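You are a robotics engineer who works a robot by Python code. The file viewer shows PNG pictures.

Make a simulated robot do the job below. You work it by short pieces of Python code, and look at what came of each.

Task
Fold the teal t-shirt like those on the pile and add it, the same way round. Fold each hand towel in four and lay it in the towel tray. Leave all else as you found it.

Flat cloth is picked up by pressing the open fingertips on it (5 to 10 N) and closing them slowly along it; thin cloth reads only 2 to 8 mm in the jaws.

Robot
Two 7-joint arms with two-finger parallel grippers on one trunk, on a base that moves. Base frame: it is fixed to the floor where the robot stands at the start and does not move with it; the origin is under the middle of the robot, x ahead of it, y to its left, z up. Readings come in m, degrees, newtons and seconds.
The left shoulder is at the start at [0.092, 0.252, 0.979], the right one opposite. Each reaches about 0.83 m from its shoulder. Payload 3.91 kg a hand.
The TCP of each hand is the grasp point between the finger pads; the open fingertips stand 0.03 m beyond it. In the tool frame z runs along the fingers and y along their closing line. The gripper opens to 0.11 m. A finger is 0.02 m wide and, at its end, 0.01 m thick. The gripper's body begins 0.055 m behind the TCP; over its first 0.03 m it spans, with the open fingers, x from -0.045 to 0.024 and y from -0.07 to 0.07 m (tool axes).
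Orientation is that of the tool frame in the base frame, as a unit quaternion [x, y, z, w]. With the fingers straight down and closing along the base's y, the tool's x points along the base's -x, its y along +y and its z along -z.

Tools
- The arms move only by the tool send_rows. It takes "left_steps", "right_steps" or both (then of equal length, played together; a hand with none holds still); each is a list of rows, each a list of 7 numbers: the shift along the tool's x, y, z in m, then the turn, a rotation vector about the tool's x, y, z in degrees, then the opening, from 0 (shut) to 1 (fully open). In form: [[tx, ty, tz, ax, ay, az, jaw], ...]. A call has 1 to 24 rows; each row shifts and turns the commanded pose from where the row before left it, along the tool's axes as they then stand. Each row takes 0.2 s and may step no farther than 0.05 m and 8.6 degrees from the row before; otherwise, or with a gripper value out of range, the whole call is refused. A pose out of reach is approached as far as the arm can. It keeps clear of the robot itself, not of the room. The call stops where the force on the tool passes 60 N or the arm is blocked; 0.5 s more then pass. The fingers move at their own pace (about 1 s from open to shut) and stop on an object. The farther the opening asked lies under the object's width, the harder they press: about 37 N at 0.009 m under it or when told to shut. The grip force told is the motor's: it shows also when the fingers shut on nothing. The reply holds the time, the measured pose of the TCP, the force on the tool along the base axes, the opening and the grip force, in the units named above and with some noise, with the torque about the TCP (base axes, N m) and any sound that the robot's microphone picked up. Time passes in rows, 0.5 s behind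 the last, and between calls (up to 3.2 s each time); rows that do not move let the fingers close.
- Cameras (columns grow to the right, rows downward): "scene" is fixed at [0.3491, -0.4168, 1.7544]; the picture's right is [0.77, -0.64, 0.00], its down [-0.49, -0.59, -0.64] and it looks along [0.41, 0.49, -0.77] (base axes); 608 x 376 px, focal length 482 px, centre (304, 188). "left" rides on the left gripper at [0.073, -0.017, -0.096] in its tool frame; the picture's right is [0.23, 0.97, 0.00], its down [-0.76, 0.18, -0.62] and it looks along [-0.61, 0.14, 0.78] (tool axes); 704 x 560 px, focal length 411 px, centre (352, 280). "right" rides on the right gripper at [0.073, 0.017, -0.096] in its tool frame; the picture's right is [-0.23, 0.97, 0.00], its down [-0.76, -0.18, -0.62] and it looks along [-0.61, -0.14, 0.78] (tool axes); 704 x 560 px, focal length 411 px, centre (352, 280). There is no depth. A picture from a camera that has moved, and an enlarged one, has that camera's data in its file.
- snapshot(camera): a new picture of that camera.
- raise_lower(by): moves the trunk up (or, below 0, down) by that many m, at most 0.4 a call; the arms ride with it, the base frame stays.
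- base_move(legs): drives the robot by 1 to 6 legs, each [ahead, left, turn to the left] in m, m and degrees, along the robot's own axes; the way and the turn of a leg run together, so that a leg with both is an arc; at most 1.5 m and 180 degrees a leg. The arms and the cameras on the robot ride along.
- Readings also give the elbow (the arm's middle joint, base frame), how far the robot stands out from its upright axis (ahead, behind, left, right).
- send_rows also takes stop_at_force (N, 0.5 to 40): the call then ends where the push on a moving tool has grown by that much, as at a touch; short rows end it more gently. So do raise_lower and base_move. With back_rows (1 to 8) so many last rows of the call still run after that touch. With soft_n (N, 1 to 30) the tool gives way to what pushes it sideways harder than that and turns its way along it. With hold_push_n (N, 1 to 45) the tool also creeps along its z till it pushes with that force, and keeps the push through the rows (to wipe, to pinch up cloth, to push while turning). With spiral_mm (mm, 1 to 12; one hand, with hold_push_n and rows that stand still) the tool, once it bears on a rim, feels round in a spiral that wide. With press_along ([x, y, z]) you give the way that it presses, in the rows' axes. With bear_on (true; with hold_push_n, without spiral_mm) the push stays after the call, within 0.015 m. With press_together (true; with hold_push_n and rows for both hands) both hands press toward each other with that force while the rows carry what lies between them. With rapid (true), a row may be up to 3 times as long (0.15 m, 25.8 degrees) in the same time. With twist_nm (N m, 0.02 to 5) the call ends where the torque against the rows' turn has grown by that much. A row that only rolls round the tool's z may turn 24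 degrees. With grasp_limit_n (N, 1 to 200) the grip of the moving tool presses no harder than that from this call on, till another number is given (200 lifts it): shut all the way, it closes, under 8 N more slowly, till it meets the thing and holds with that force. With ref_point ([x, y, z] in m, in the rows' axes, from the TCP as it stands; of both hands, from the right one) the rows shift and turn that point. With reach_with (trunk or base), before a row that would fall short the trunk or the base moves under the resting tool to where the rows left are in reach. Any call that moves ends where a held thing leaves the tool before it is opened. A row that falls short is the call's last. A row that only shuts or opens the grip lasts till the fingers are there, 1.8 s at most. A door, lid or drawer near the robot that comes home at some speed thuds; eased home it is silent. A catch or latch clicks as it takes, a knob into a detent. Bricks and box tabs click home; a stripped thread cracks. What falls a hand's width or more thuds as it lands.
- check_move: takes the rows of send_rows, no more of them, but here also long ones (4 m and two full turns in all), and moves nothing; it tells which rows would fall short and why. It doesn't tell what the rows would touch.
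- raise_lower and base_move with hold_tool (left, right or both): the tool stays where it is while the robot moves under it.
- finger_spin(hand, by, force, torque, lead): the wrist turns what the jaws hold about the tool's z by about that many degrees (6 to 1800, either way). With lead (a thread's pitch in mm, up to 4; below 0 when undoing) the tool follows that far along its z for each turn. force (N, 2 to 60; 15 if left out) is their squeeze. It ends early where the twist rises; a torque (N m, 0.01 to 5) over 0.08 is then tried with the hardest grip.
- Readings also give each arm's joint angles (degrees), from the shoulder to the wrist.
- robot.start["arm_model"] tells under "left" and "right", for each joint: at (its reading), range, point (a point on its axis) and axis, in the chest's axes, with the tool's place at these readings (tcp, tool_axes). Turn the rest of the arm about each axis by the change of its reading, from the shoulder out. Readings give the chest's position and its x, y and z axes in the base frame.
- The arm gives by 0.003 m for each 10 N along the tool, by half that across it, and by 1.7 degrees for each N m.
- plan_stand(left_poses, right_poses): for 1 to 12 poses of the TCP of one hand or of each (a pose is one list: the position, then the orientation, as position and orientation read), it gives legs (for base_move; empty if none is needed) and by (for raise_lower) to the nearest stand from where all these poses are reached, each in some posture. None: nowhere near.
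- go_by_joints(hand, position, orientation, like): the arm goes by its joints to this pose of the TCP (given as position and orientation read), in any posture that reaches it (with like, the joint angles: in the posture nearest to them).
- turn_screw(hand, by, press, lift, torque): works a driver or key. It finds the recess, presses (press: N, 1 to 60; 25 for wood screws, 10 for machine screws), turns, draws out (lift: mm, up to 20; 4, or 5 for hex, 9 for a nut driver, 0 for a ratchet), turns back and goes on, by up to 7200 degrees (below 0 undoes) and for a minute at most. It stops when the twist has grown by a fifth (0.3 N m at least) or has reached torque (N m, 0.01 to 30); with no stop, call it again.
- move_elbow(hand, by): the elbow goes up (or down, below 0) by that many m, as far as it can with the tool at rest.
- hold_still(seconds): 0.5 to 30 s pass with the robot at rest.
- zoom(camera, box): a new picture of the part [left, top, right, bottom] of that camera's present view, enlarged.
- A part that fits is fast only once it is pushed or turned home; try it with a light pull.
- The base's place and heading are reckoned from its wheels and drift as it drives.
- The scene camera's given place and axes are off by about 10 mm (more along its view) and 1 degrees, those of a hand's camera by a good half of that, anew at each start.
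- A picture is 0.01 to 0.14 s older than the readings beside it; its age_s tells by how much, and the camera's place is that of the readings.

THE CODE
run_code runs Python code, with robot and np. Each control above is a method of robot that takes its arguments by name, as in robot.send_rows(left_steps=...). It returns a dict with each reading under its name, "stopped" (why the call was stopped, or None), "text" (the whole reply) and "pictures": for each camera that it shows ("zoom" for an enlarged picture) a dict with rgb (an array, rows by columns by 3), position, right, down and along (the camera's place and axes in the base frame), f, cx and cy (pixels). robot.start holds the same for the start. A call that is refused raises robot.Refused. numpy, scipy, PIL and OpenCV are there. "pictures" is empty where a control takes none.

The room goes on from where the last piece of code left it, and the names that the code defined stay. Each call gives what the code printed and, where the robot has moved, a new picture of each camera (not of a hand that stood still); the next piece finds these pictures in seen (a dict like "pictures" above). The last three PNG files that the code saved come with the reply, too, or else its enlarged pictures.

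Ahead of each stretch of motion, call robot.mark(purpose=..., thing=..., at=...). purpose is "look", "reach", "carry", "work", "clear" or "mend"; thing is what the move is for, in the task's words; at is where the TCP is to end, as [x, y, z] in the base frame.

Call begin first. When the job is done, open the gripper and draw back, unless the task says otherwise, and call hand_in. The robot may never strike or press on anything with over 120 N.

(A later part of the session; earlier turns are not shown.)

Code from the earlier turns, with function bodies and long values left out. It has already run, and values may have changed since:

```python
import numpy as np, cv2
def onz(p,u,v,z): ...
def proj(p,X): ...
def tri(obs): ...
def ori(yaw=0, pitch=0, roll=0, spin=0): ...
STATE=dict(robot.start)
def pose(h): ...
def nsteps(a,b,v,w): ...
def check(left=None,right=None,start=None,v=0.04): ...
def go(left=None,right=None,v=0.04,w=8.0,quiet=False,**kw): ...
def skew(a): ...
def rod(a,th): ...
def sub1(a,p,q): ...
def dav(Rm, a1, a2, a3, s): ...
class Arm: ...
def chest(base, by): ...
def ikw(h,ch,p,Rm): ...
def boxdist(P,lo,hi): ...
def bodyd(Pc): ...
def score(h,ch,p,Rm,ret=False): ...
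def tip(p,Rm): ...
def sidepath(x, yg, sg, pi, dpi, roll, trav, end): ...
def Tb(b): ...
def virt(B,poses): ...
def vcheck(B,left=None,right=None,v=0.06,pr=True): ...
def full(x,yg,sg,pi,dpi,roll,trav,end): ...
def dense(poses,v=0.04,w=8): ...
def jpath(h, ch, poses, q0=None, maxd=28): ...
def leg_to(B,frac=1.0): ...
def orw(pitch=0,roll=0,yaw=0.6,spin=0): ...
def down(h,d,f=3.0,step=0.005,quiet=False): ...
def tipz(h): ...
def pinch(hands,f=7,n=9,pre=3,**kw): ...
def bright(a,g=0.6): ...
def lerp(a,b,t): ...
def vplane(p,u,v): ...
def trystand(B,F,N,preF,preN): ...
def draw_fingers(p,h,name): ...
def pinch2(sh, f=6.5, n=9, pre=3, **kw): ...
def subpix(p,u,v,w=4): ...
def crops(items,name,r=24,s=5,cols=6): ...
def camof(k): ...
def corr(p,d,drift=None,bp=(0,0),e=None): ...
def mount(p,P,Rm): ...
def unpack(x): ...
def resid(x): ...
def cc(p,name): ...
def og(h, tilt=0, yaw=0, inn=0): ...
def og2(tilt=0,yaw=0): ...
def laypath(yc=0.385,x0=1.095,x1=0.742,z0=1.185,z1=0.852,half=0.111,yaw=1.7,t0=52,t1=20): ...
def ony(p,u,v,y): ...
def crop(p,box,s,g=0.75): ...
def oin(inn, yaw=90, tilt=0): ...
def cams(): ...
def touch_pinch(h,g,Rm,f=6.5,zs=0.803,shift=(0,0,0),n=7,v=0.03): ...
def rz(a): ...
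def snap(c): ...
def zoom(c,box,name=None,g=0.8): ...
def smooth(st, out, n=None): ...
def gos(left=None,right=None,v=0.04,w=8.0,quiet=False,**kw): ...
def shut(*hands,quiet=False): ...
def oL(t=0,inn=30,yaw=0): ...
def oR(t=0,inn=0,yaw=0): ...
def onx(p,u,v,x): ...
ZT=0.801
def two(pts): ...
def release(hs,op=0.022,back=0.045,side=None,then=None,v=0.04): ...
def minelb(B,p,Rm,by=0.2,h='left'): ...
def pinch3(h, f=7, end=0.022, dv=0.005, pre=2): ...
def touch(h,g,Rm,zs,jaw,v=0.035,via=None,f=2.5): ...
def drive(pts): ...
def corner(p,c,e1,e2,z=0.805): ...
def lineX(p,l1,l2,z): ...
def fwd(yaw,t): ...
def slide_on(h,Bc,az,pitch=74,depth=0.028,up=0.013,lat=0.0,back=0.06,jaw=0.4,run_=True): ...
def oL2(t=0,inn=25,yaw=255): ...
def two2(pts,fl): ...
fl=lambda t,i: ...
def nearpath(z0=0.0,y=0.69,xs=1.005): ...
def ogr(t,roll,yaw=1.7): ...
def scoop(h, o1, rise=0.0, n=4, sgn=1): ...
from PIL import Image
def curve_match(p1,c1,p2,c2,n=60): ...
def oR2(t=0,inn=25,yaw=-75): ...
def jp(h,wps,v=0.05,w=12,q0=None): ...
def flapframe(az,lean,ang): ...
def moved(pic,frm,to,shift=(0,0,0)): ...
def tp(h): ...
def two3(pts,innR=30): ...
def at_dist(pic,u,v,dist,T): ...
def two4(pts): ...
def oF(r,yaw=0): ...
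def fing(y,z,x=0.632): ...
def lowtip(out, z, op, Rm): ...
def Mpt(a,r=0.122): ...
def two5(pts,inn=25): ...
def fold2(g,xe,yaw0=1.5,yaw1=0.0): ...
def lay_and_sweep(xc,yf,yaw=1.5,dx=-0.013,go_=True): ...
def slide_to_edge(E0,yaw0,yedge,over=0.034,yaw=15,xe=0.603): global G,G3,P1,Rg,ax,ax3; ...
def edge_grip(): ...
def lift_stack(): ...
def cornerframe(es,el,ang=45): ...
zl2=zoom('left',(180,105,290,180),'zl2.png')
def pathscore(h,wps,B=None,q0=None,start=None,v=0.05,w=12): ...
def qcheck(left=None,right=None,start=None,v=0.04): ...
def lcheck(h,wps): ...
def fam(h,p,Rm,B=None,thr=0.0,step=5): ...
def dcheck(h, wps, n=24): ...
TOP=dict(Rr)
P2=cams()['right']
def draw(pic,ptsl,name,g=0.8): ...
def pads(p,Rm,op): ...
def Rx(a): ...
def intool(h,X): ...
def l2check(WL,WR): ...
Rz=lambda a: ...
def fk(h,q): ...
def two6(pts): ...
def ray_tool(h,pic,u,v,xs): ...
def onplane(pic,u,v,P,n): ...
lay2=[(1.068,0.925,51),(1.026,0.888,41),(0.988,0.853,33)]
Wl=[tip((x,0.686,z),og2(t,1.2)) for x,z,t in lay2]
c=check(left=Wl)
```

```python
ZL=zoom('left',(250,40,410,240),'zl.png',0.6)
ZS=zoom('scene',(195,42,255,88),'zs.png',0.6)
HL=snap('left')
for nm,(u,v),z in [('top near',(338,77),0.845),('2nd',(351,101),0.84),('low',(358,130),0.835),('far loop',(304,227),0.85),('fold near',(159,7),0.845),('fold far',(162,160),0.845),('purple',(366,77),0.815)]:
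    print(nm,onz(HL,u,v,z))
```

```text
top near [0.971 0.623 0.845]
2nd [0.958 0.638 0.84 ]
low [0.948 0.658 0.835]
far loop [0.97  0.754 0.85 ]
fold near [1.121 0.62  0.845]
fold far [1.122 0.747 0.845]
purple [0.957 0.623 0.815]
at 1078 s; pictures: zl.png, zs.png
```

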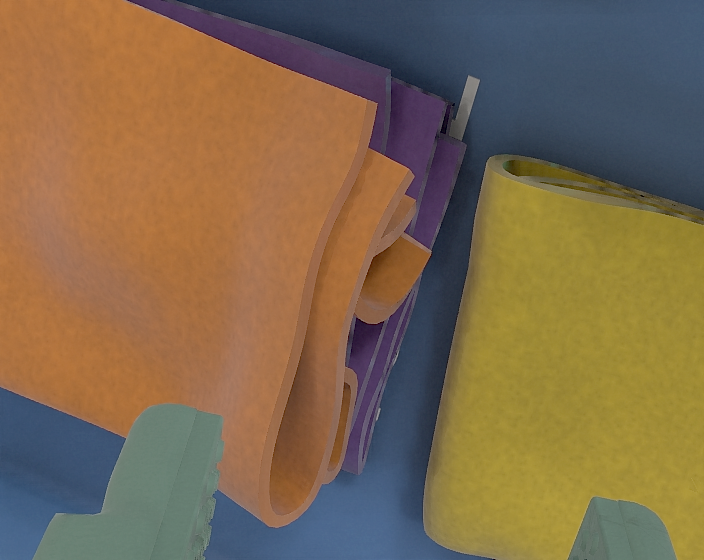

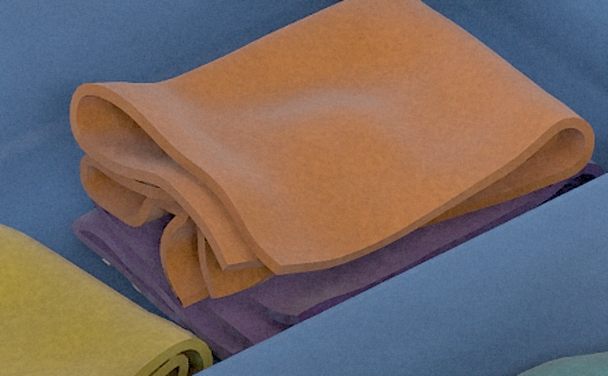

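```python
TOPL=HL; TOPLZ=ZL; SCZ=ZS
Rt=ori(0,36)
W=[tip((0.925,0.688,0.875),Rt)+(0.0,)]
robot.mark(purpose='mend',thing='orange hand towel',at=[float(v) for v in W[0][0]])
c=check(left=W+[tip((0.96,0.688,0.83),Rt),tip((0.96,0.62,0.83),Rt)])
print(minelb(STATE['robot x, y, heading'],*W[0][:2]))
fam('left',*W[0][:2],thr=0.02,step=4)
```

```text
every row is in reach
(np.float64(0.5), np.float64(0.82), np.float64(1.23))
5 [ -58  136   50   81 -111   32 -124] 0.028 [0.55 0.8  1.2 ]
78 [-54 138  44  81  71 -29  59] 0.029 [0.56 0.79 1.22]
146 [ 111   49 -110   81 -117   41 -130] 0.115 [0.54 0.82 1.16]
150 [ 126   42 -136   81 -109   29 -121] 0.037 [0.56 0.79 1.22]
207 [  66   38  -34   81 -142   70 -158] 0.046 [0.5  0.78 1.  ]
211 [  78   46  -58   81 -132   61 -147] 0.082 [0.51 0.81 1.05]
215 [  96   50  -87   81 -123   50 -137] 0.115 [0.52 0.82 1.12]
219 [ 115   47 -117   81   65  -38   52] 0.101 [0.54 0.81 1.18]
242 [127 -16 138  81 -66 -37 -88] 0.024 [0.62 0.52 1.24]
264 [ 64  -7  28  81  -9 -83 -27] 0.048 [0.54 0.56 0.95]
268 [ 59   4  12  81   4 -83 -13] 0.033 [0.52 0.62 0.93]
272 [ 58  17  -3  81  17 -81   0] 0.039 [0.51 0.68 0.94]
276 [ 61  29 -20  81  29 -76  13] 0.066 [0.5  0.74 0.97]
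280 [ 69  40 -40  81  41 -68  25] 0.111 [0.51 0.79 1.01]
284 [ 82  48 -65  81  51 -58  35] 0.115 [0.51 0.81 1.07]
--
at 1078 s; pictures: scene
```

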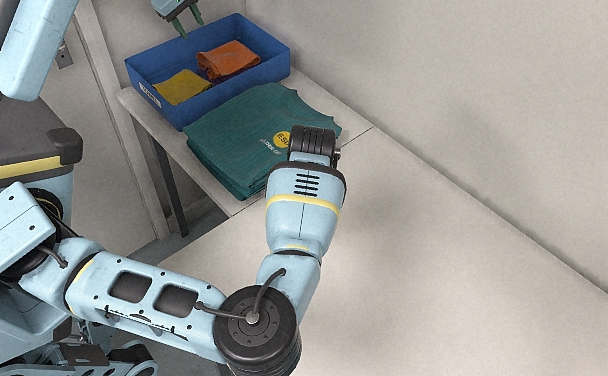

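```python
Bv=(0.205,0.27,0)
Ws=[tip((0.925,0.688,0.875),Rt),tip((0.965,0.688,0.83),Rt),tip((0.965,0.62,0.83),Rt)]
vcheck(Bv,left=Ws)
for w in Ws: print(minelb(Bv,*w))
```

```text
(0.205, 0.27, 0) 9 every row is in reach
(np.float64(0.47), np.float64(0.74), np.float64(1.1))
None
(np.float64(0.48), np.float64(0.67), np.float64(1.1))
at 1078 s; pictures: scene
```

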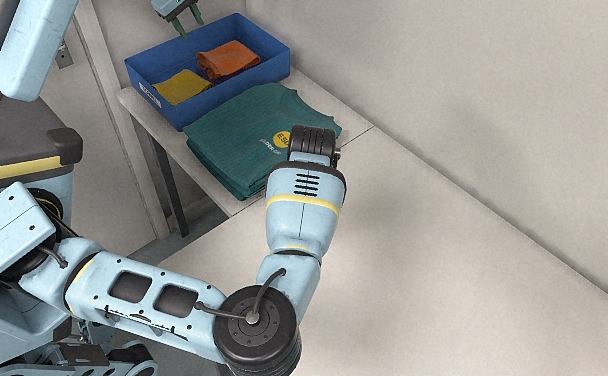

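```python
r=drive([Bv])
c=check(left=W)
if 'every row' in c['text']: r=gos(left=[tip((0.905,0.66,0.97),ori(35,24))+(0.1,)]+W,v=0.025,w=6)
ZL=zoom('left',(200,0,520,260),'zl.png',0.6)
```

```text
t=1080.0 stopped=None base=[0.2056, 0.2727, -0.3]
 left: p=[0.8511, 0.5624, 1.0592] q=[0.705, -0.692, 0.11, -0.112] F=[-0.2, -0.5, 0.4] open=0.0473 grip=0.0 j=[135.5, 38.2, -117.9, 76.8, 99.7, -67.2, 127.1] elb=[0.5211, 0.705, 1.2731]
 right: p=[0.6636, -0.0796, 1.0293] q=[-0.574, 0.814, 0.052, 0.073] F=[-0.3, 0.1, 0.3] open=0.0497 grip=0.0 j=[123.2, 69.3, -96.1, 109.4, 100.1, -83.6, -30.8] elb=[0.398, -0.284, 1.2009]
every row is in reach
t=1086.0 stopped=None base=[0.2055, 0.2726, -0.3]
 left: p=[0.9076, 0.6893, 0.8986] q=[0.0, 0.951, 0.0, 0.308] F=[-0.1, -0.8, 0.5] open=0.0 grip=28.4 j=[114.2, 45.1, -118.3, 63.4, 87.2, -32.6, 26.9] elb=[0.5139, 0.737, 1.1691]
 right: p=[0.664, -0.0792, 1.0293] q=[-0.574, 0.814, 0.052, 0.073] F=[-0.4, 0.0, 0.5] open=0.0497 grip=0.2 j=[123.4, 69.3, -96.0, 109.5, 100.2, -83.7, -30.8] elb=[0.3979, -0.284, 1.2]
at 1086 s; pictures: scene, right, left, zl.png
```

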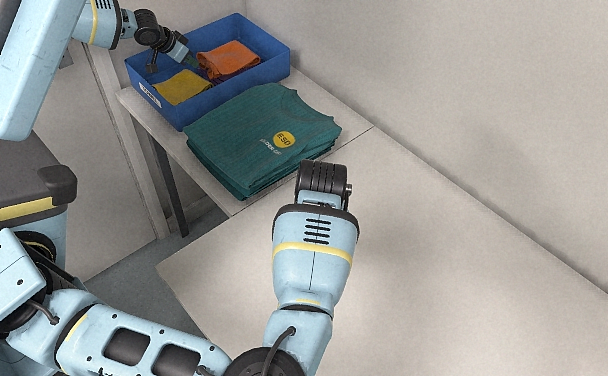

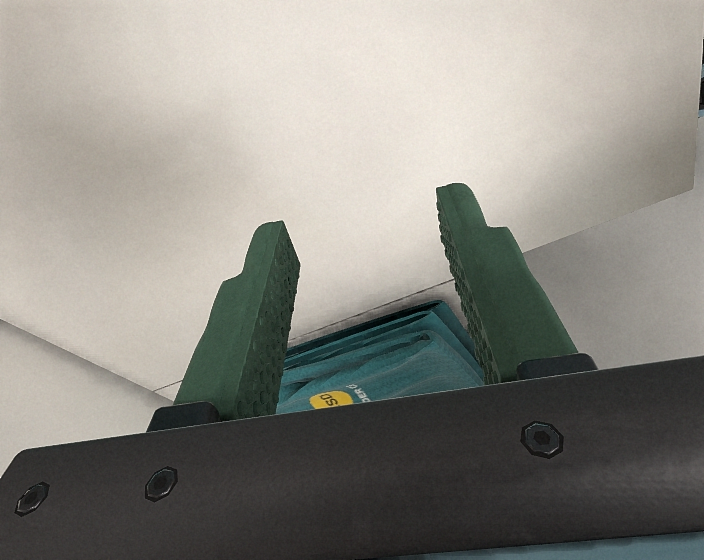

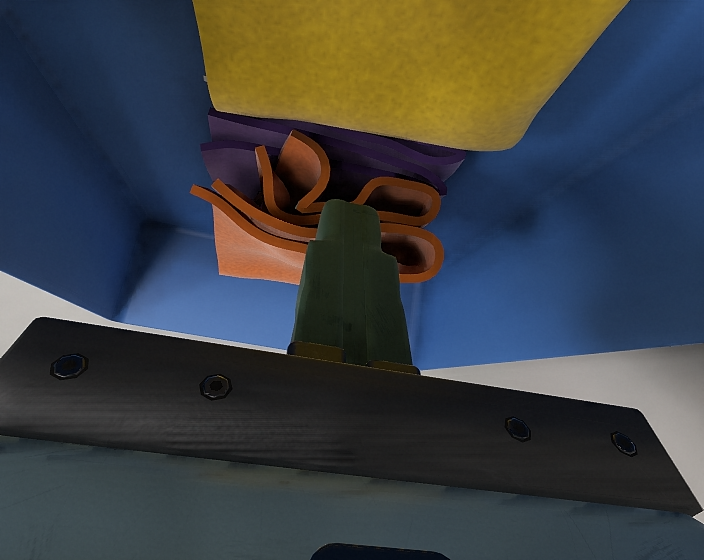

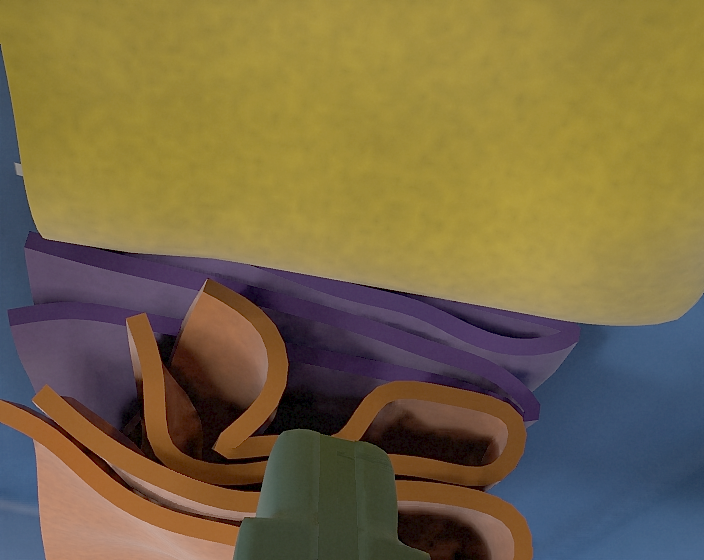

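```python
for nm,a,b in [('L4 corner',(205,283),(430,252)),('L3 corner',(137,318),(416,200)),('L2 corner',(40,393),(413,175)),('L4 bulge',(285,360),(372,322)),('far loop low',(522,435),(328,480)),('purple low near',(32,238),(465,143)),('purple top near',(10,317),(390,70)),('L4 far rise',(385,385),(355,372))]:
    X,e=tri([(ZL,*a),(TOPLZ,*b)]); print(nm,X,e)
for x in (0.955,0.965,0.975): print(x,onx(ZL,300,440,x),onx(ZL,300,360,x),onx(ZL,220,450,x),onx(ZL,200,490,x))
print(onz(ZL,260,262,0.828),onz(ZL,260,262,0.835), onz(TOPLZ,455,330,0.82))
```

```text
L4 corner [0.95  0.662 0.823] [array([1.2, 1. ]), array([ 0.7, -0.9])]
L3 corner [0.957 0.648 0.831] [array([-2.4, -1.9]), array([-1.4,  1.8])]
L2 corner [0.953 0.634 0.855] [array([1.5, 1.2]), array([ 0.9, -1.1])]
L4 bulge [0.96  0.683 0.833] [array([6.9, 5.8]), array([ 3.4, -5.7])]
far loop low [0.961 0.738 0.837] [array([2.2, 1.6]), array([ 0.6, -1.8])]
purple low near [0.948 0.628 0.825] [array([8. , 6.8]), array([ 4.9, -5.3])]
purple top near [0.974 0.618 0.828] [array([-0.8, -0.6]), array([-0.5,  0.6])]
L4 far rise [0.962 0.704 0.83 ] [array([-2.7, -2.1]), array([-1.1,  2.3])]
0.955 [0.955 0.687 0.852] [0.955 0.684 0.833] [0.955 0.671 0.858] [0.955 0.668 0.868]
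0.965 [0.965 0.688 0.847] [0.965 0.685 0.827] [0.965 0.671 0.854] [0.965 0.668 0.864]
0.975 [0.975 0.688 0.842] [0.975 0.685 0.821] [0.975 0.67  0.849] [0.975 0.668 0.86 ]
[0.933 0.672 0.828] [0.923 0.672 0.835] [0.937 0.683 0.82 ]
at 1086 s; pictures: none, as the robot has not moved
```

```python
Rt=ori(0,45)
W=[tip((0.948,0.695,0.848),Rt),tip((0.958,0.695,0.837),Rt),tip((0.971,0.695,0.836),Rt),tip((0.971,0.662,0.836),Rt)]
c=check(left=W)
if 'every row' in c['text']: r=go(left=W,v=[0.012,0.008,0.006,0.008],w=4)
ZL=zoom('left',(170,90,520,370),'zl.png',0.6)
ZS=zoom('scene',(185,38,255,92),'zs.png',0.6)
```

```text
every row is in reach
t=1088.9 stopped=None base=[0.2055, 0.2726, -0.3]
 left: p=[0.9499, 0.6616, 0.857] q=[0.002, 0.924, 0.003, 0.383] F=[0.1, -0.3, 0.5] open=0.0 grip=28.7 j=[106.8, 35.2, -121.6, 50.9, 80.9, -18.2, 36.0] elb=[0.5429, 0.6911, 1.134]
 right: p=[0.6639, -0.0792, 1.0292] q=[-0.574, 0.814, 0.052, 0.073] F=[-0.5, 0.1, 0.5] open=0.0497 grip=0.0 j=[123.0, 69.3, -96.2, 109.4, 100.1, -83.5, -30.8] elb=[0.3979, -0.284, 1.2021]
at 1089 s; pictures: scene, left, zl.png, zs.png
```

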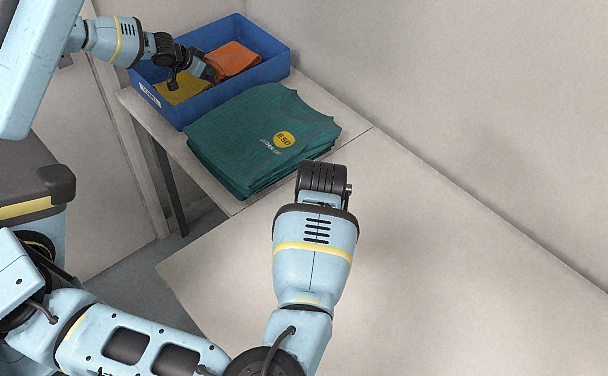

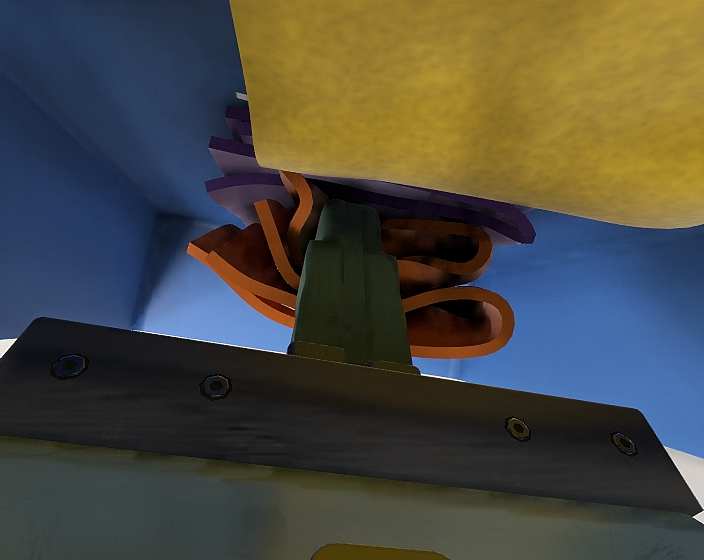

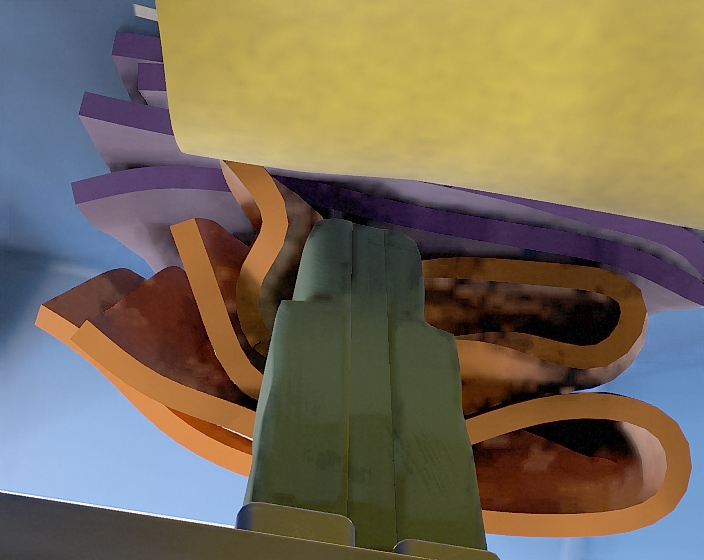

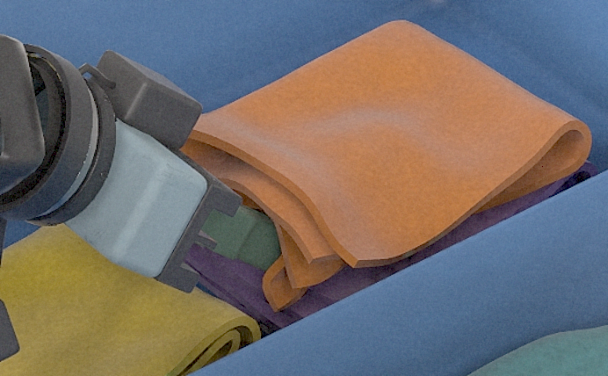

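```python
for nm,(u,v),x in [('L4 corner',(240,163),0.95),('L3 corner',(183,222),0.957),('L2 corner',(80,330),0.953),('L1 corner',(40,315),0.965),('low loop',(645,310),0.961),('top loop',(690,465),0.965),('purple top near',(73,190),0.974),('purple far',(704,270),0.965)]:
    print(nm,onx(ZL,u,v,x))
```

```text
L4 corner [0.95  0.639 0.828]
L3 corner [0.957 0.631 0.837]
L2 corner [0.953 0.619 0.859]
L1 corner [0.965 0.61  0.856]
low loop [0.961 0.715 0.836]
top loop [0.965 0.73  0.862]
purple top near [0.974 0.609 0.831]
purple far [0.965 0.728 0.824]
at 1089 s; pictures: none, as the robot has not moved
```

```python
W=[tip((0.971,0.666,0.836),Rt)+(0.15,),tip((0.971,0.668,0.836),Rt)+(0.3,),tip((0.971,0.670,0.836),Rt)+(0.45,),tip((0.971,0.672,0.836),Rt)+(0.6,),tip((0.971,0.672,0.836),Rt)+(0.72,),tip((0.971,0.672,0.836),Rt)+(0.72,)]
r=go(left=W,v=0.008,w=4)
ZL=zoom('left',(130,90,560,380),'zl.png',0.6)
ZS=zoom('scene',(185,38,255,92),'zs.png',0.6)
```

```text
t=1095.0 stopped=None base=[0.2055, 0.2726, -0.3]
 left: p=[0.9494, 0.6717, 0.8572] q=[-0.004, 0.924, -0.002, 0.383] F=[-0.1, -0.7, 0.3] open=0.0796 grip=0.1 j=[105.9, 36.0, -119.9, 49.7, 84.8, -18.2, 31.2] elb=[0.541, 0.6941, 1.131]
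 right: p=[0.6639, -0.0792, 1.0293] q=[-0.574, 0.814, 0.052, 0.073] F=[-0.3, 0.1, 0.2] open=0.0497 grip=0.0 j=[123.0, 69.3, -96.2, 109.4, 100.1, -83.5, -30.8] elb=[0.397, -0.284, 1.2019]
at 1095 s; pictures: scene, left, zl.png, zs.png
```

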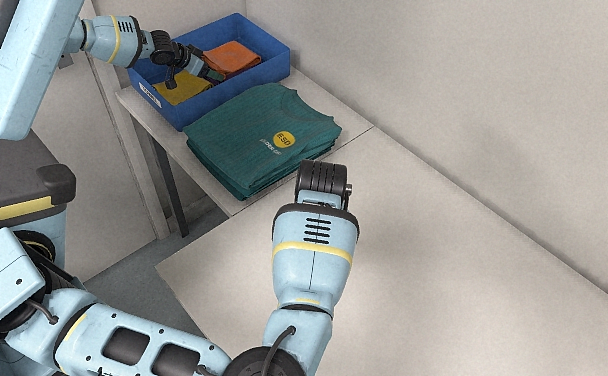

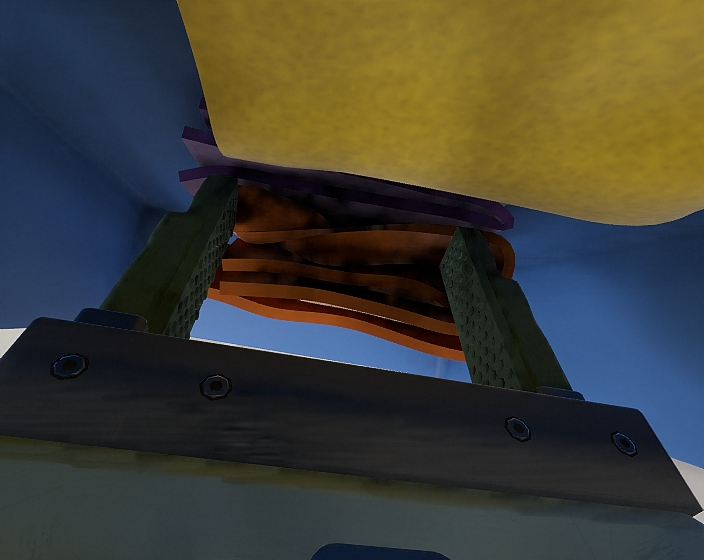

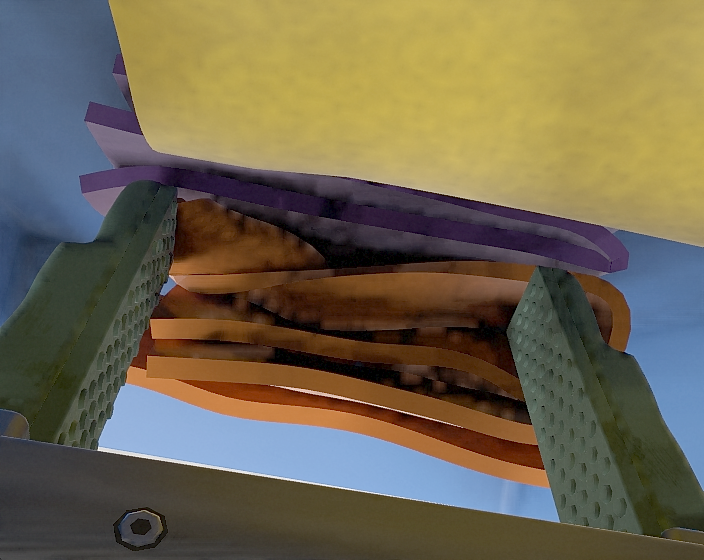

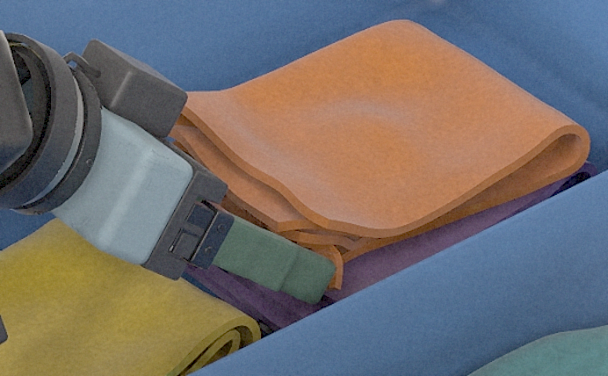

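```python
W=[tip((0.971,0.667,0.836),Rt)+(0.82,),tip((0.970,0.663,0.836),Rt)+(0.9,),tip((0.955,0.663,0.839),Rt)+(0.9,),tip((0.935,0.663,0.856),Rt)+(0.9,)]
W2=[tip((0.905,0.665,0.90),ori(0,36))+(0.9,)]
c=check(left=W+W2)
if 'every row' in c['text']:
    robot.mark(purpose='clear',thing='orange hand towel',at=[float(v) for v in W2[0][0]])
    r=go(left=W+W2,v=[0.006,0.006,0.008,0.012,0.02],w=4)
ZL=zoom('left',(170,20,560,330),'zl.png',0.6)
ZS=zoom('scene',(185,38,265,92),'zs.png',0.6)
```

```text
every row is in reach
t=1097.6 stopped=None base=[0.2055, 0.2726, -0.3]
 left: p=[0.8871, 0.6656, 0.9242] q=[0.004, 0.951, -0.001, 0.31] F=[-0.1, -0.7, 0.5] open=0.0986 grip=0.0 j=[119.1, 48.6, -119.4, 74.8, 78.5, -35.9, 37.5] elb=[0.5, 0.752, 1.1892]
 right: p=[0.664, -0.0792, 1.0291] q=[-0.574, 0.814, 0.052, 0.073] F=[-0.4, 0.1, 0.4] open=0.0497 grip=0.1 j=[123.3, 69.3, -96.0, 109.5, 100.2, -83.7, -30.8] elb=[0.3979, -0.284, 1.2002]
at 1098 s; pictures: scene, left, zl.png, zs.png
```

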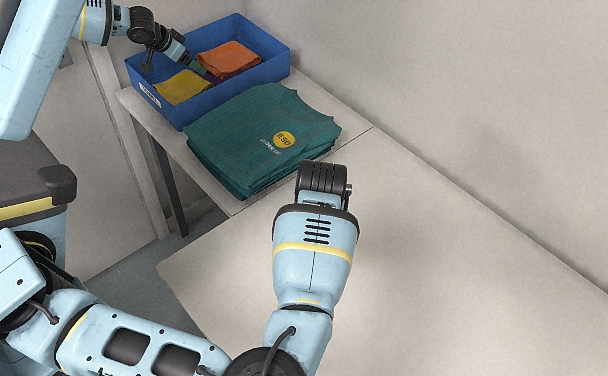

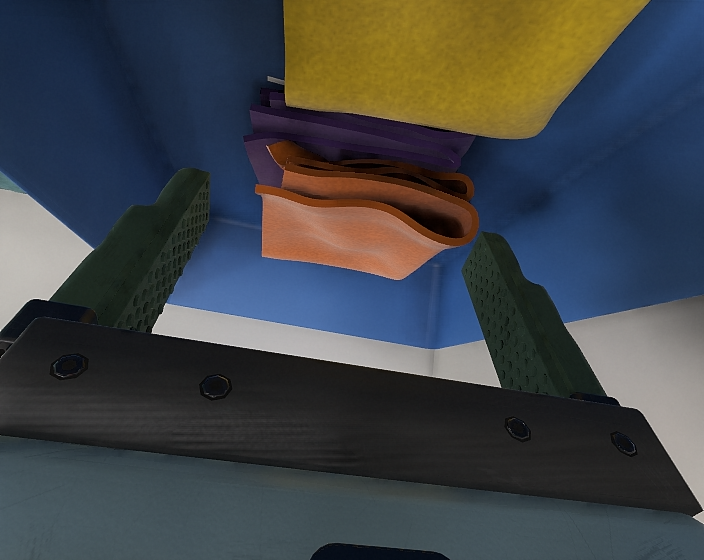

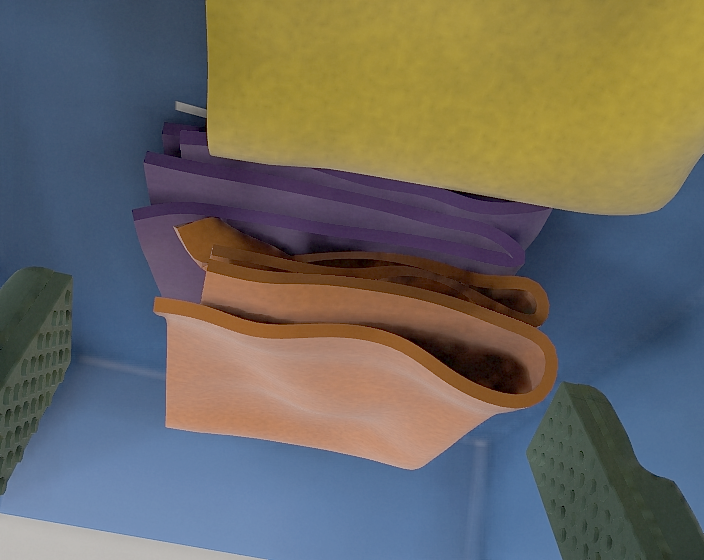

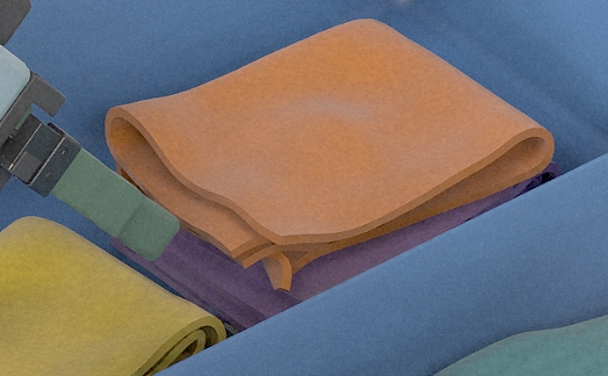

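```python
W=[tip((0.87,0.62,1.0),ori(-15,32))+(0.45,)]
robot.mark(purpose='clear',thing='orange hand towel',at=[float(v) for v in W[0][0]])
c=check(left=W)
if 'every row' in c['text']:
    r=gos(left=W,v=0.03,w=6)
    TRAY2=snap('left')
    robot.mark(purpose='reach',thing='grey hand towel',at=[0.80,-0.53,0.90])
    r=drive([(0.2,-0.052,0)])
```

```text
every row is in reach
t=1099.1 stopped=None base=[0.2055, 0.2725, -0.3]
 left: p=[0.855, 0.6235, 1.0253] q=[0.121, 0.954, -0.035, 0.274] F=[-0.1, -0.6, 0.3] open=0.0493 grip=0.0 j=[130.4, 52.5, -116.1, 84.3, 92.3, -48.9, 18.5] elb=[0.477, 0.768, 1.235]
 right: p=[0.664, -0.0793, 1.0288] q=[-0.574, 0.814, 0.052, 0.073] F=[-0.3, -0.1, 0.5] open=0.0497 grip=0.0 j=[122.9, 69.3, -96.3, 109.4, 100.1, -83.4, -30.9] elb=[0.398, -0.2841, 1.2019]
t=1102.9 stopped=None base=[0.1982, -0.0542, -0.6]
 left: p=[0.852, 0.2943, 1.0255] q=[0.124, 0.953, -0.035, 0.273] F=[0.1, -0.7, 0.6] open=0.0493 grip=0.0 j=[130.4, 52.5, -116.1, 84.3, 92.3, -48.9, 18.5] elb=[0.4752, 0.441, 1.235]
 right: p=[0.6569, -0.4075, 1.0291] q=[-0.571, 0.816, 0.052, 0.073] F=[-0.3, -0.2, 0.3] open=0.0497 grip=0.1 j=[123.0, 69.3, -96.2, 109.4, 100.1, -83.4, -30.8] elb=[0.3889, -0.611, 1.2021]
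at 1103 s; pictures: scene, right, left
```

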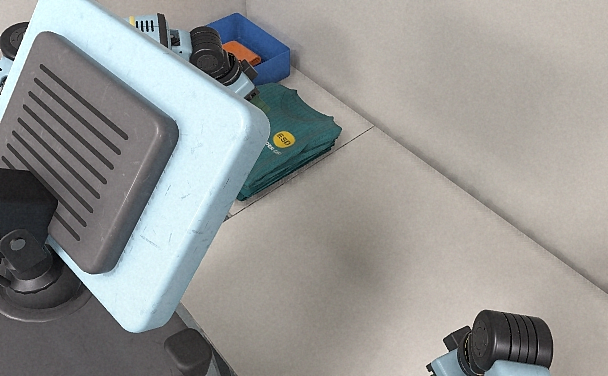

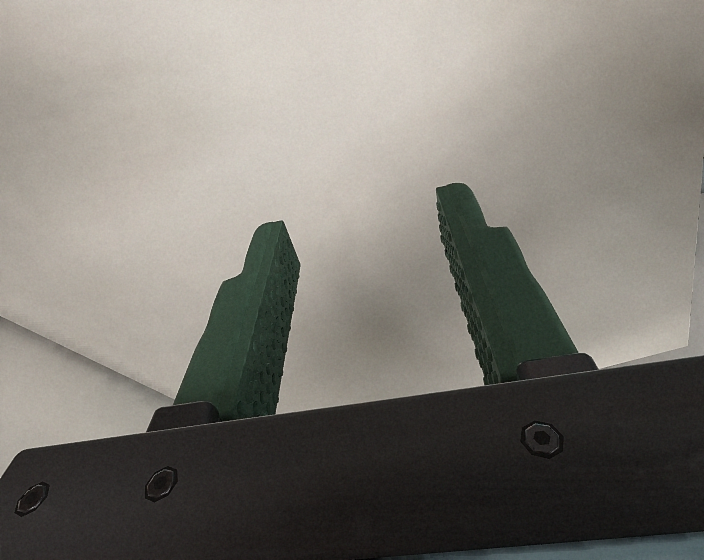

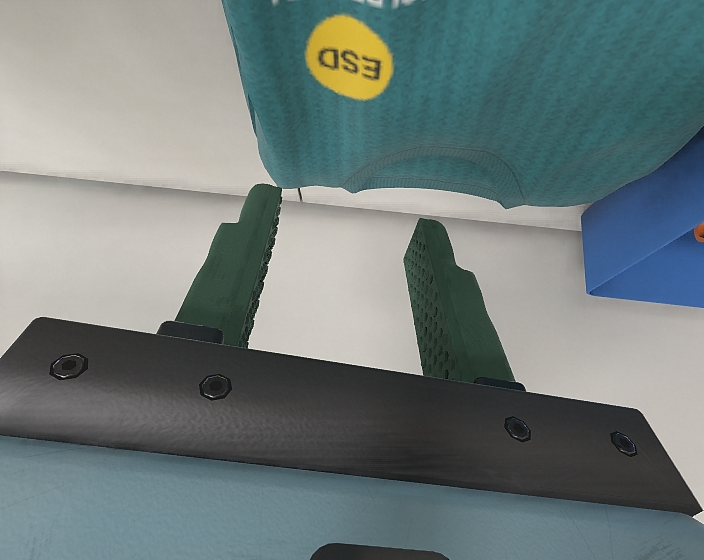

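```python
def crop(pic,box,name=None,g=0.8,s=4):
    x0,y0,x1,y1=box; q=dict(pic); q['rgb']=np.array(Image.fromarray(pic['rgb'][y0:y1,x0:x1]).resize(((x1-x0)*s,(y1-y0)*s),Image.BICUBIC))
    q['f']=pic['f']*s; q['cx']=(pic['cx']-x0)*s; q['cy']=(pic['cy']-y0)*s
    if name: Image.fromarray(bright(q['rgb'],g)).save(name)
    return q
G1=crop(P2,(430,0,650,290),'g1.png',s=3)
G2=crop(TOP,(90,180,400,360),'g2.png',s=3)
G3_=zl2; Image.fromarray(bright(zl2['rgb'],0.8)).save('g3.png')
```

```text
at 1103 s; pictures: g1.png, g2.png, g3.png
```

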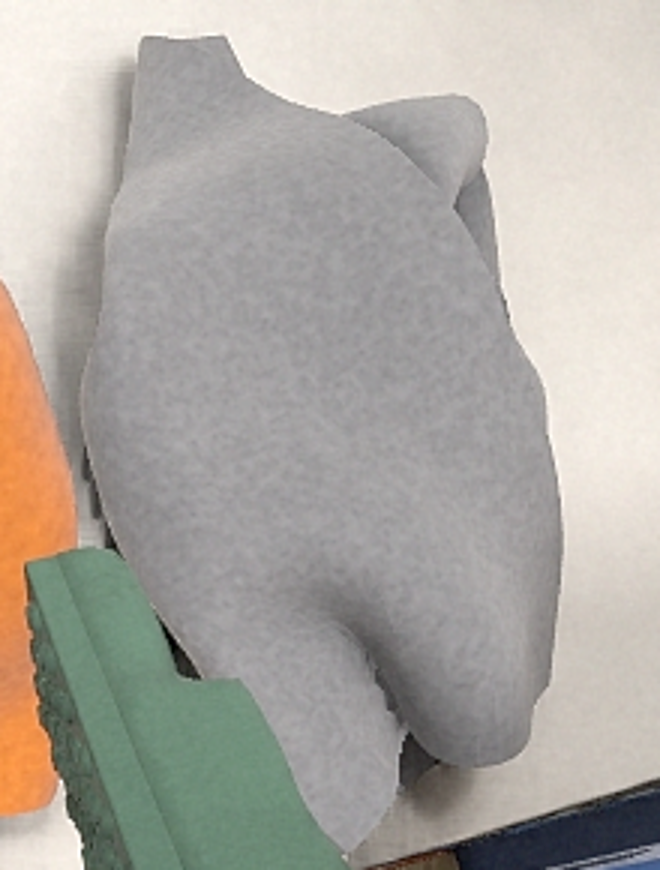

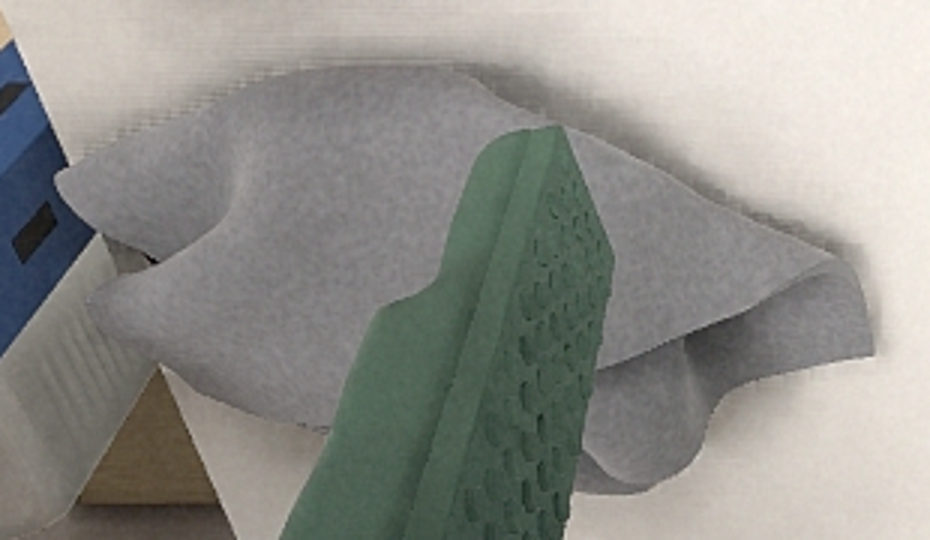

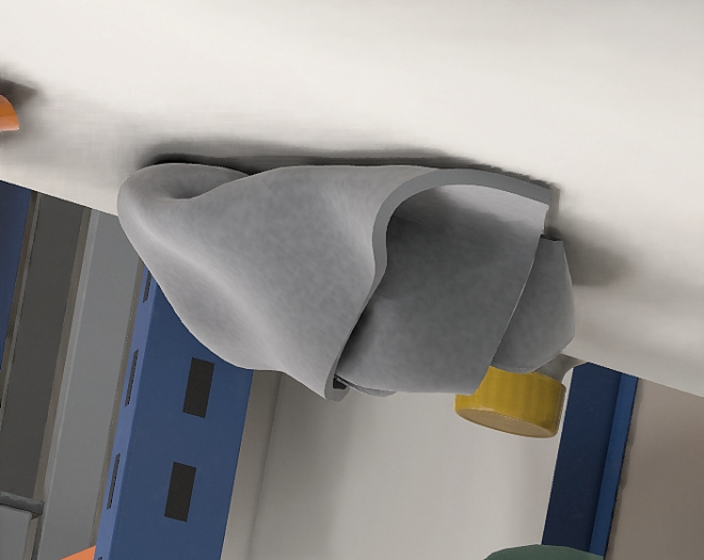

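```python
e3=[(550,195),(490,180),(440,177),(400,190),(380,220),(380,262),(362,305),(340,355),(333,392)]
e2=[(873,355),(868,310),(850,272),(832,258),(805,272),(760,303),(700,330),(600,370)]
curve_match(G3_,e3,G2,e2,300)
print(tri([(G2,873,355),(G1,228,38)]),tri([(G2,873,355),(G3_,550,195)]),tri([(G2,845,262),(G1,142,38)]))
o3=[(550,195),(535,260),(505,330),(478,392)]; o2=[(873,355),(800,368),(735,388),(710,425),(690,470),(640,485)]
curve_match(G3_,o3,G2,o2,300)
```

```text
(550, 195) [ 0.83  -0.608  0.773] 0.0 (630, 358)
(490, 180) [ 0.793 -0.53   0.795] 0.0 (866, 305)
(440, 177) [ 0.783 -0.55   0.794] 0.0 (797, 278)
(400, 190) [ 0.77  -0.541  0.803] 0.0 (824, 262)
(380, 220) [ 0.767 -0.547  0.812] 0.0 (803, 273)
(380, 262) [ 0.772 -0.563  0.82 ] 0.0 (748, 308)
(362, 305) [ 0.772 -0.579  0.831] 0.1 (687, 335)
(340, 355) [ 0.772 -0.6    0.843] 0.1 (602, 369)
(333, 392) [ 0.769 -0.599  0.853] 27.7 (600, 370)
(array([ 0.813, -0.529,  0.798]), [array([-2.8,  5.8]), array([-7.6,  0.1])]) (array([ 0.812, -0.528,  0.795]), [array([-0.2, -3.6]), array([2.3, 3.3])]) (array([ 0.773, -0.536,  0.803]), [array([-2.5,  5.4]), array([-6.8, -0.1])])
(550, 195) [ 0.812 -0.528  0.795] 7.6 (873, 355)
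(535, 260) [ 0.82  -0.573  0.803] 0.2 (730, 396)
(505, 330) [ 0.816 -0.579  0.826] 0.2 (704, 438)
(478, 392) [ 0.814 -0.593  0.844] 0.1 (648, 483)
at 1103 s; pictures: none, as the robot has not moved
```

```python
Rc=ori(90,-22)
WR=[tip((0.768,-0.54,0.885),Rc)+(0.42,)]
WL=[(np.array([0.68,0.154,1.01]),ori(-70,57),0.42)]
robot.mark(purpose='reach',thing='grey hand towel',at=[0.768,-0.555,0.845])
c=check(left=WL,right=WR)
print(lcheck('right',WR+[tip((0.768,-0.565,0.812),Rc),tip((0.72,-0.48,1.0),ori(90,-5)),tip((0.62,-0.19,1.24),Rx(18)@ori(70))]+[tip((0.575,-0.14,1.03),ori(75,58)),tip((0.56,-0.25,1.0),ori(75,72))]))
if 'every row' in c['text']: r=gos(left=WL,right=WR,v=0.025,w=5)
```

```text
every row is in reach
every row is in reach
t=1107.2 stopped=None base=[0.1982, -0.0543, -0.6]
 left: p=[0.6799, 0.1539, 1.0104] q=[0.504, 0.719, -0.275, 0.392] F=[0.3, -0.6, 0.7] open=0.0462 grip=0.0 j=[110.5, 71.2, -99.4, 115.8, 125.2, -32.2, -49.8] elb=[0.3931, 0.5001, 1.169]
 right: p=[0.7676, -0.5287, 0.9125] q=[0.694, -0.694, 0.134, 0.136] F=[-0.3, 0.2, 0.5] open=0.0466 grip=0.0 j=[113.9, 49.3, -109.0, 73.9, 75.8, -82.8, -62.9] elb=[0.4849, -0.545, 1.175]
at 1107 s; pictures: scene, right, left
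```

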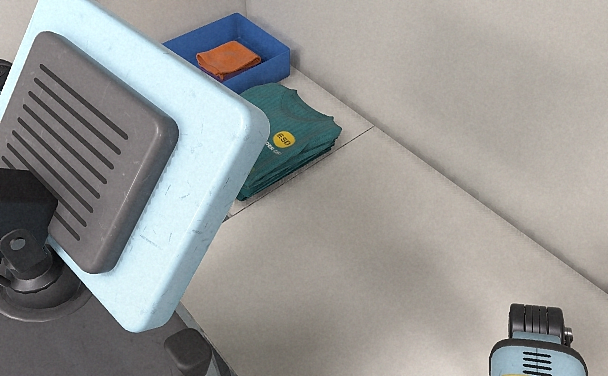

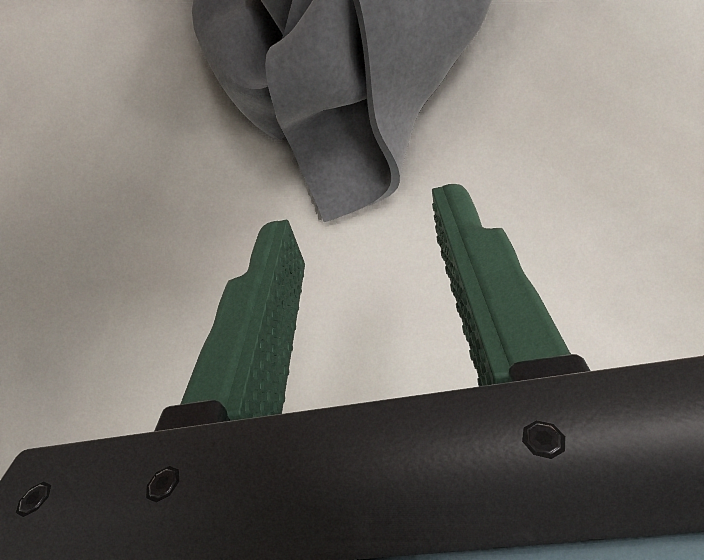

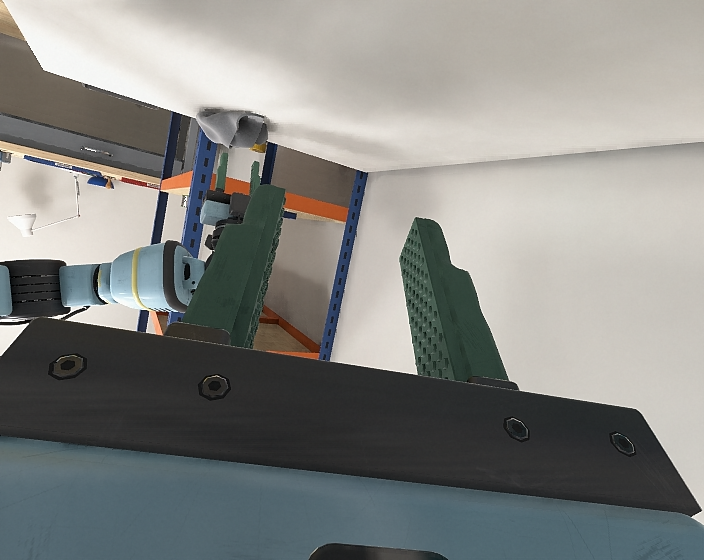

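```python
ZR=zoom('right',(200,0,500,240),'zr.png',0.6)
ZL=zoom('left',(180,90,290,180),'zl.png',0.7)
print(onz(ZR,290,518,ZT+0.002))
```

```text
[ 0.797 -0.536  0.803]
at 1107 s; pictures: zr.png, zl.png
```

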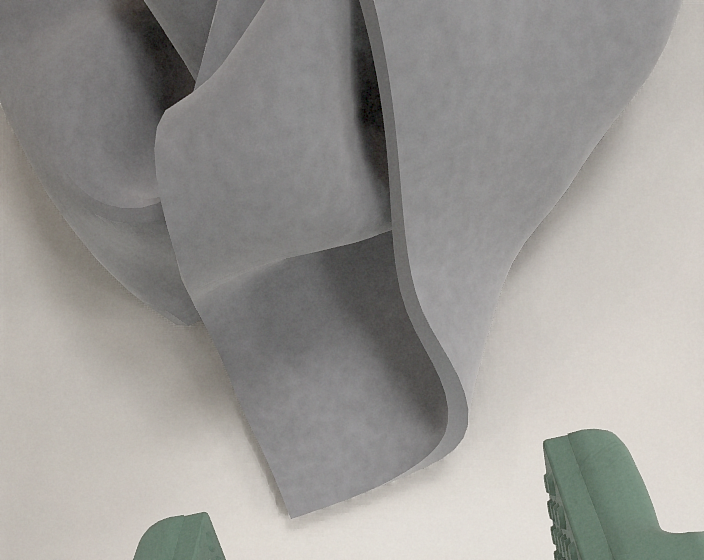

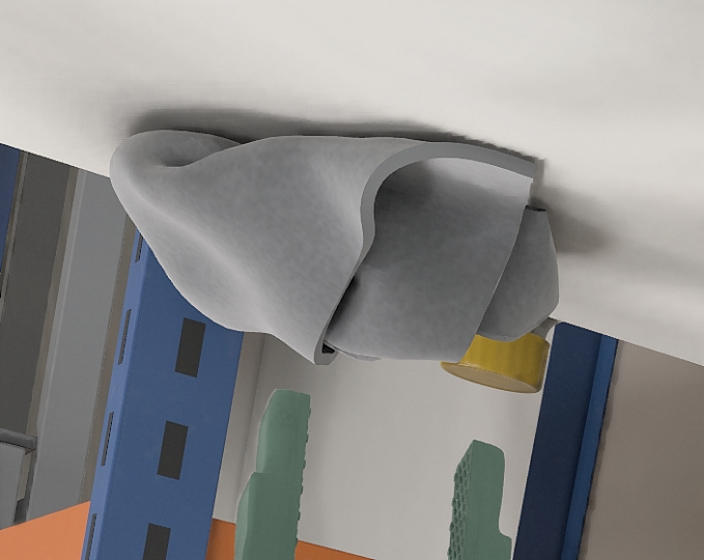

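```python
eR=[(290,518),(350,498),(410,472),(450,440),(457,410),(440,360),(412,300),(400,240),(395,170),(385,80),(368,0)]
eL=[(535,168),(480,156),(430,152),(390,163),(369,195),(367,235),(352,272),(330,315),(320,352)]
print('with left'); curve_match(ZR,eR,ZL,eL,300)
print('with old oblique'); curve_match(ZR,eR,G2,e2,300)
p,Rm=pose('right'); T=tp('right')
print([proj(ZL,T+s*0.023*Rm[:,1]) for s in (-1,1)])
for u,v in [(195,298),(290,258),(390,232)]: print('back wall',onz(ZR,u,v,0.83))
for u,v in [(480,360),(515,265),(560,200),(640,90)]: print('outline',onz(ZR,u,v,0.806))
```

```text
with left
(290, 518) [ 0.798 -0.535  0.795] 0.2 (520, 165)
(350, 498) [ 0.783 -0.537  0.797] 0.2 (467, 155)
(410, 472) [ 0.767 -0.54   0.802] 0.2 (410, 158)
(450, 440) [ 0.757 -0.549  0.842] 0.0 (345, 285)
(457, 410) [ 0.754 -0.554  0.853] 0.0 (328, 324)
(440, 360) [ 0.756 -0.563  0.853] 0.0 (327, 327)
(412, 300) [ 0.759 -0.574  0.844] 0.0 (334, 307)
(400, 240) [ 0.758 -0.583  0.853] 0.0 (323, 339)
(395, 170) [ 0.758 -0.593  0.855] 12.6 (320, 352)
(385, 80) [ 0.759 -0.606  0.853] 28.0 (320, 352)
(368, 0) [ 0.76  -0.618  0.851] 35.8 (320, 352)
with old oblique
(290, 518) [ 0.803 -0.532  0.773] 0.2 (856, 284)
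(350, 498) [ 0.784 -0.536  0.788] 0.4 (843, 267)
(410, 472) [ 0.767 -0.541  0.808] 0.1 (825, 262)
(450, 440) [ 0.757 -0.548  0.827] 0.5 (799, 276)
(457, 410) [ 0.754 -0.554  0.836] 0.1 (776, 292)
(440, 360) [ 0.756 -0.563  0.842] 0.7 (738, 313)
(412, 300) [ 0.759 -0.574  0.846] 0.5 (694, 332)
(400, 240) [ 0.759 -0.584  0.851] 0.3 (655, 348)
(395, 170) [ 0.757 -0.593  0.858] 0.2 (614, 365)
(385, 80) [ 0.756 -0.6    0.862] 52.3 (600, 370)
(368, 0) [ 0.756 -0.605  0.865] 117.3 (600, 370)
[array([439.309, 455.175]), array([286.029, 414.183])]
back wall [ 0.8   -0.585  0.83 ]
back wall [ 0.78  -0.588  0.83 ]
back wall [ 0.761 -0.588  0.83 ]
outline [ 0.747 -0.561  0.806]
outline [ 0.737 -0.579  0.806]
outline [ 0.726 -0.589  0.806]
outline [ 0.707 -0.605  0.806]
at 1107 s; pictures: none, as the robot has not moved
```

```python
W=[tip((0.755,-0.548,0.862),Rc)+(0.4,),tip((0.755,-0.566,0.816),Rc)+(0.4,)]
robot.mark(purpose='reach',thing='grey hand towel',at=[float(v) for v in W[-1][0]])
c=check(right=W)
if 'every row' in c['text']:
    r=go(right=W,v=0.013,quiet=True); ZR=zoom('right',(200,60,500,330),'zr.png',0.6); r=shut('right')
```

```text
every row is in reach
t=1109.9 stopped=None base=[0.1982, -0.0543, -0.6]
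 left: p=[0.6799, 0.1539, 1.0102] q=[0.504, 0.719, -0.275, 0.391] F=[0.1, -0.6, 0.7] open=0.0462 grip=0.0 j=[110.5, 71.2, -99.4, 115.7, 125.2, -32.2, -49.9] elb=[0.3931, 0.5001, 1.169]
 right: p=[0.7553, -0.555, 0.8446] q=[0.694, -0.694, 0.135, 0.134] F=[-0.3, 0.1, 0.3] open=0.0026 grip=36.5 j=[106.1, 50.1, -109.1, 70.2, 73.0, -74.6, -63.6] elb=[0.479, -0.5481, 1.1429]
at 1110 s; pictures: scene, right, zr.png
```

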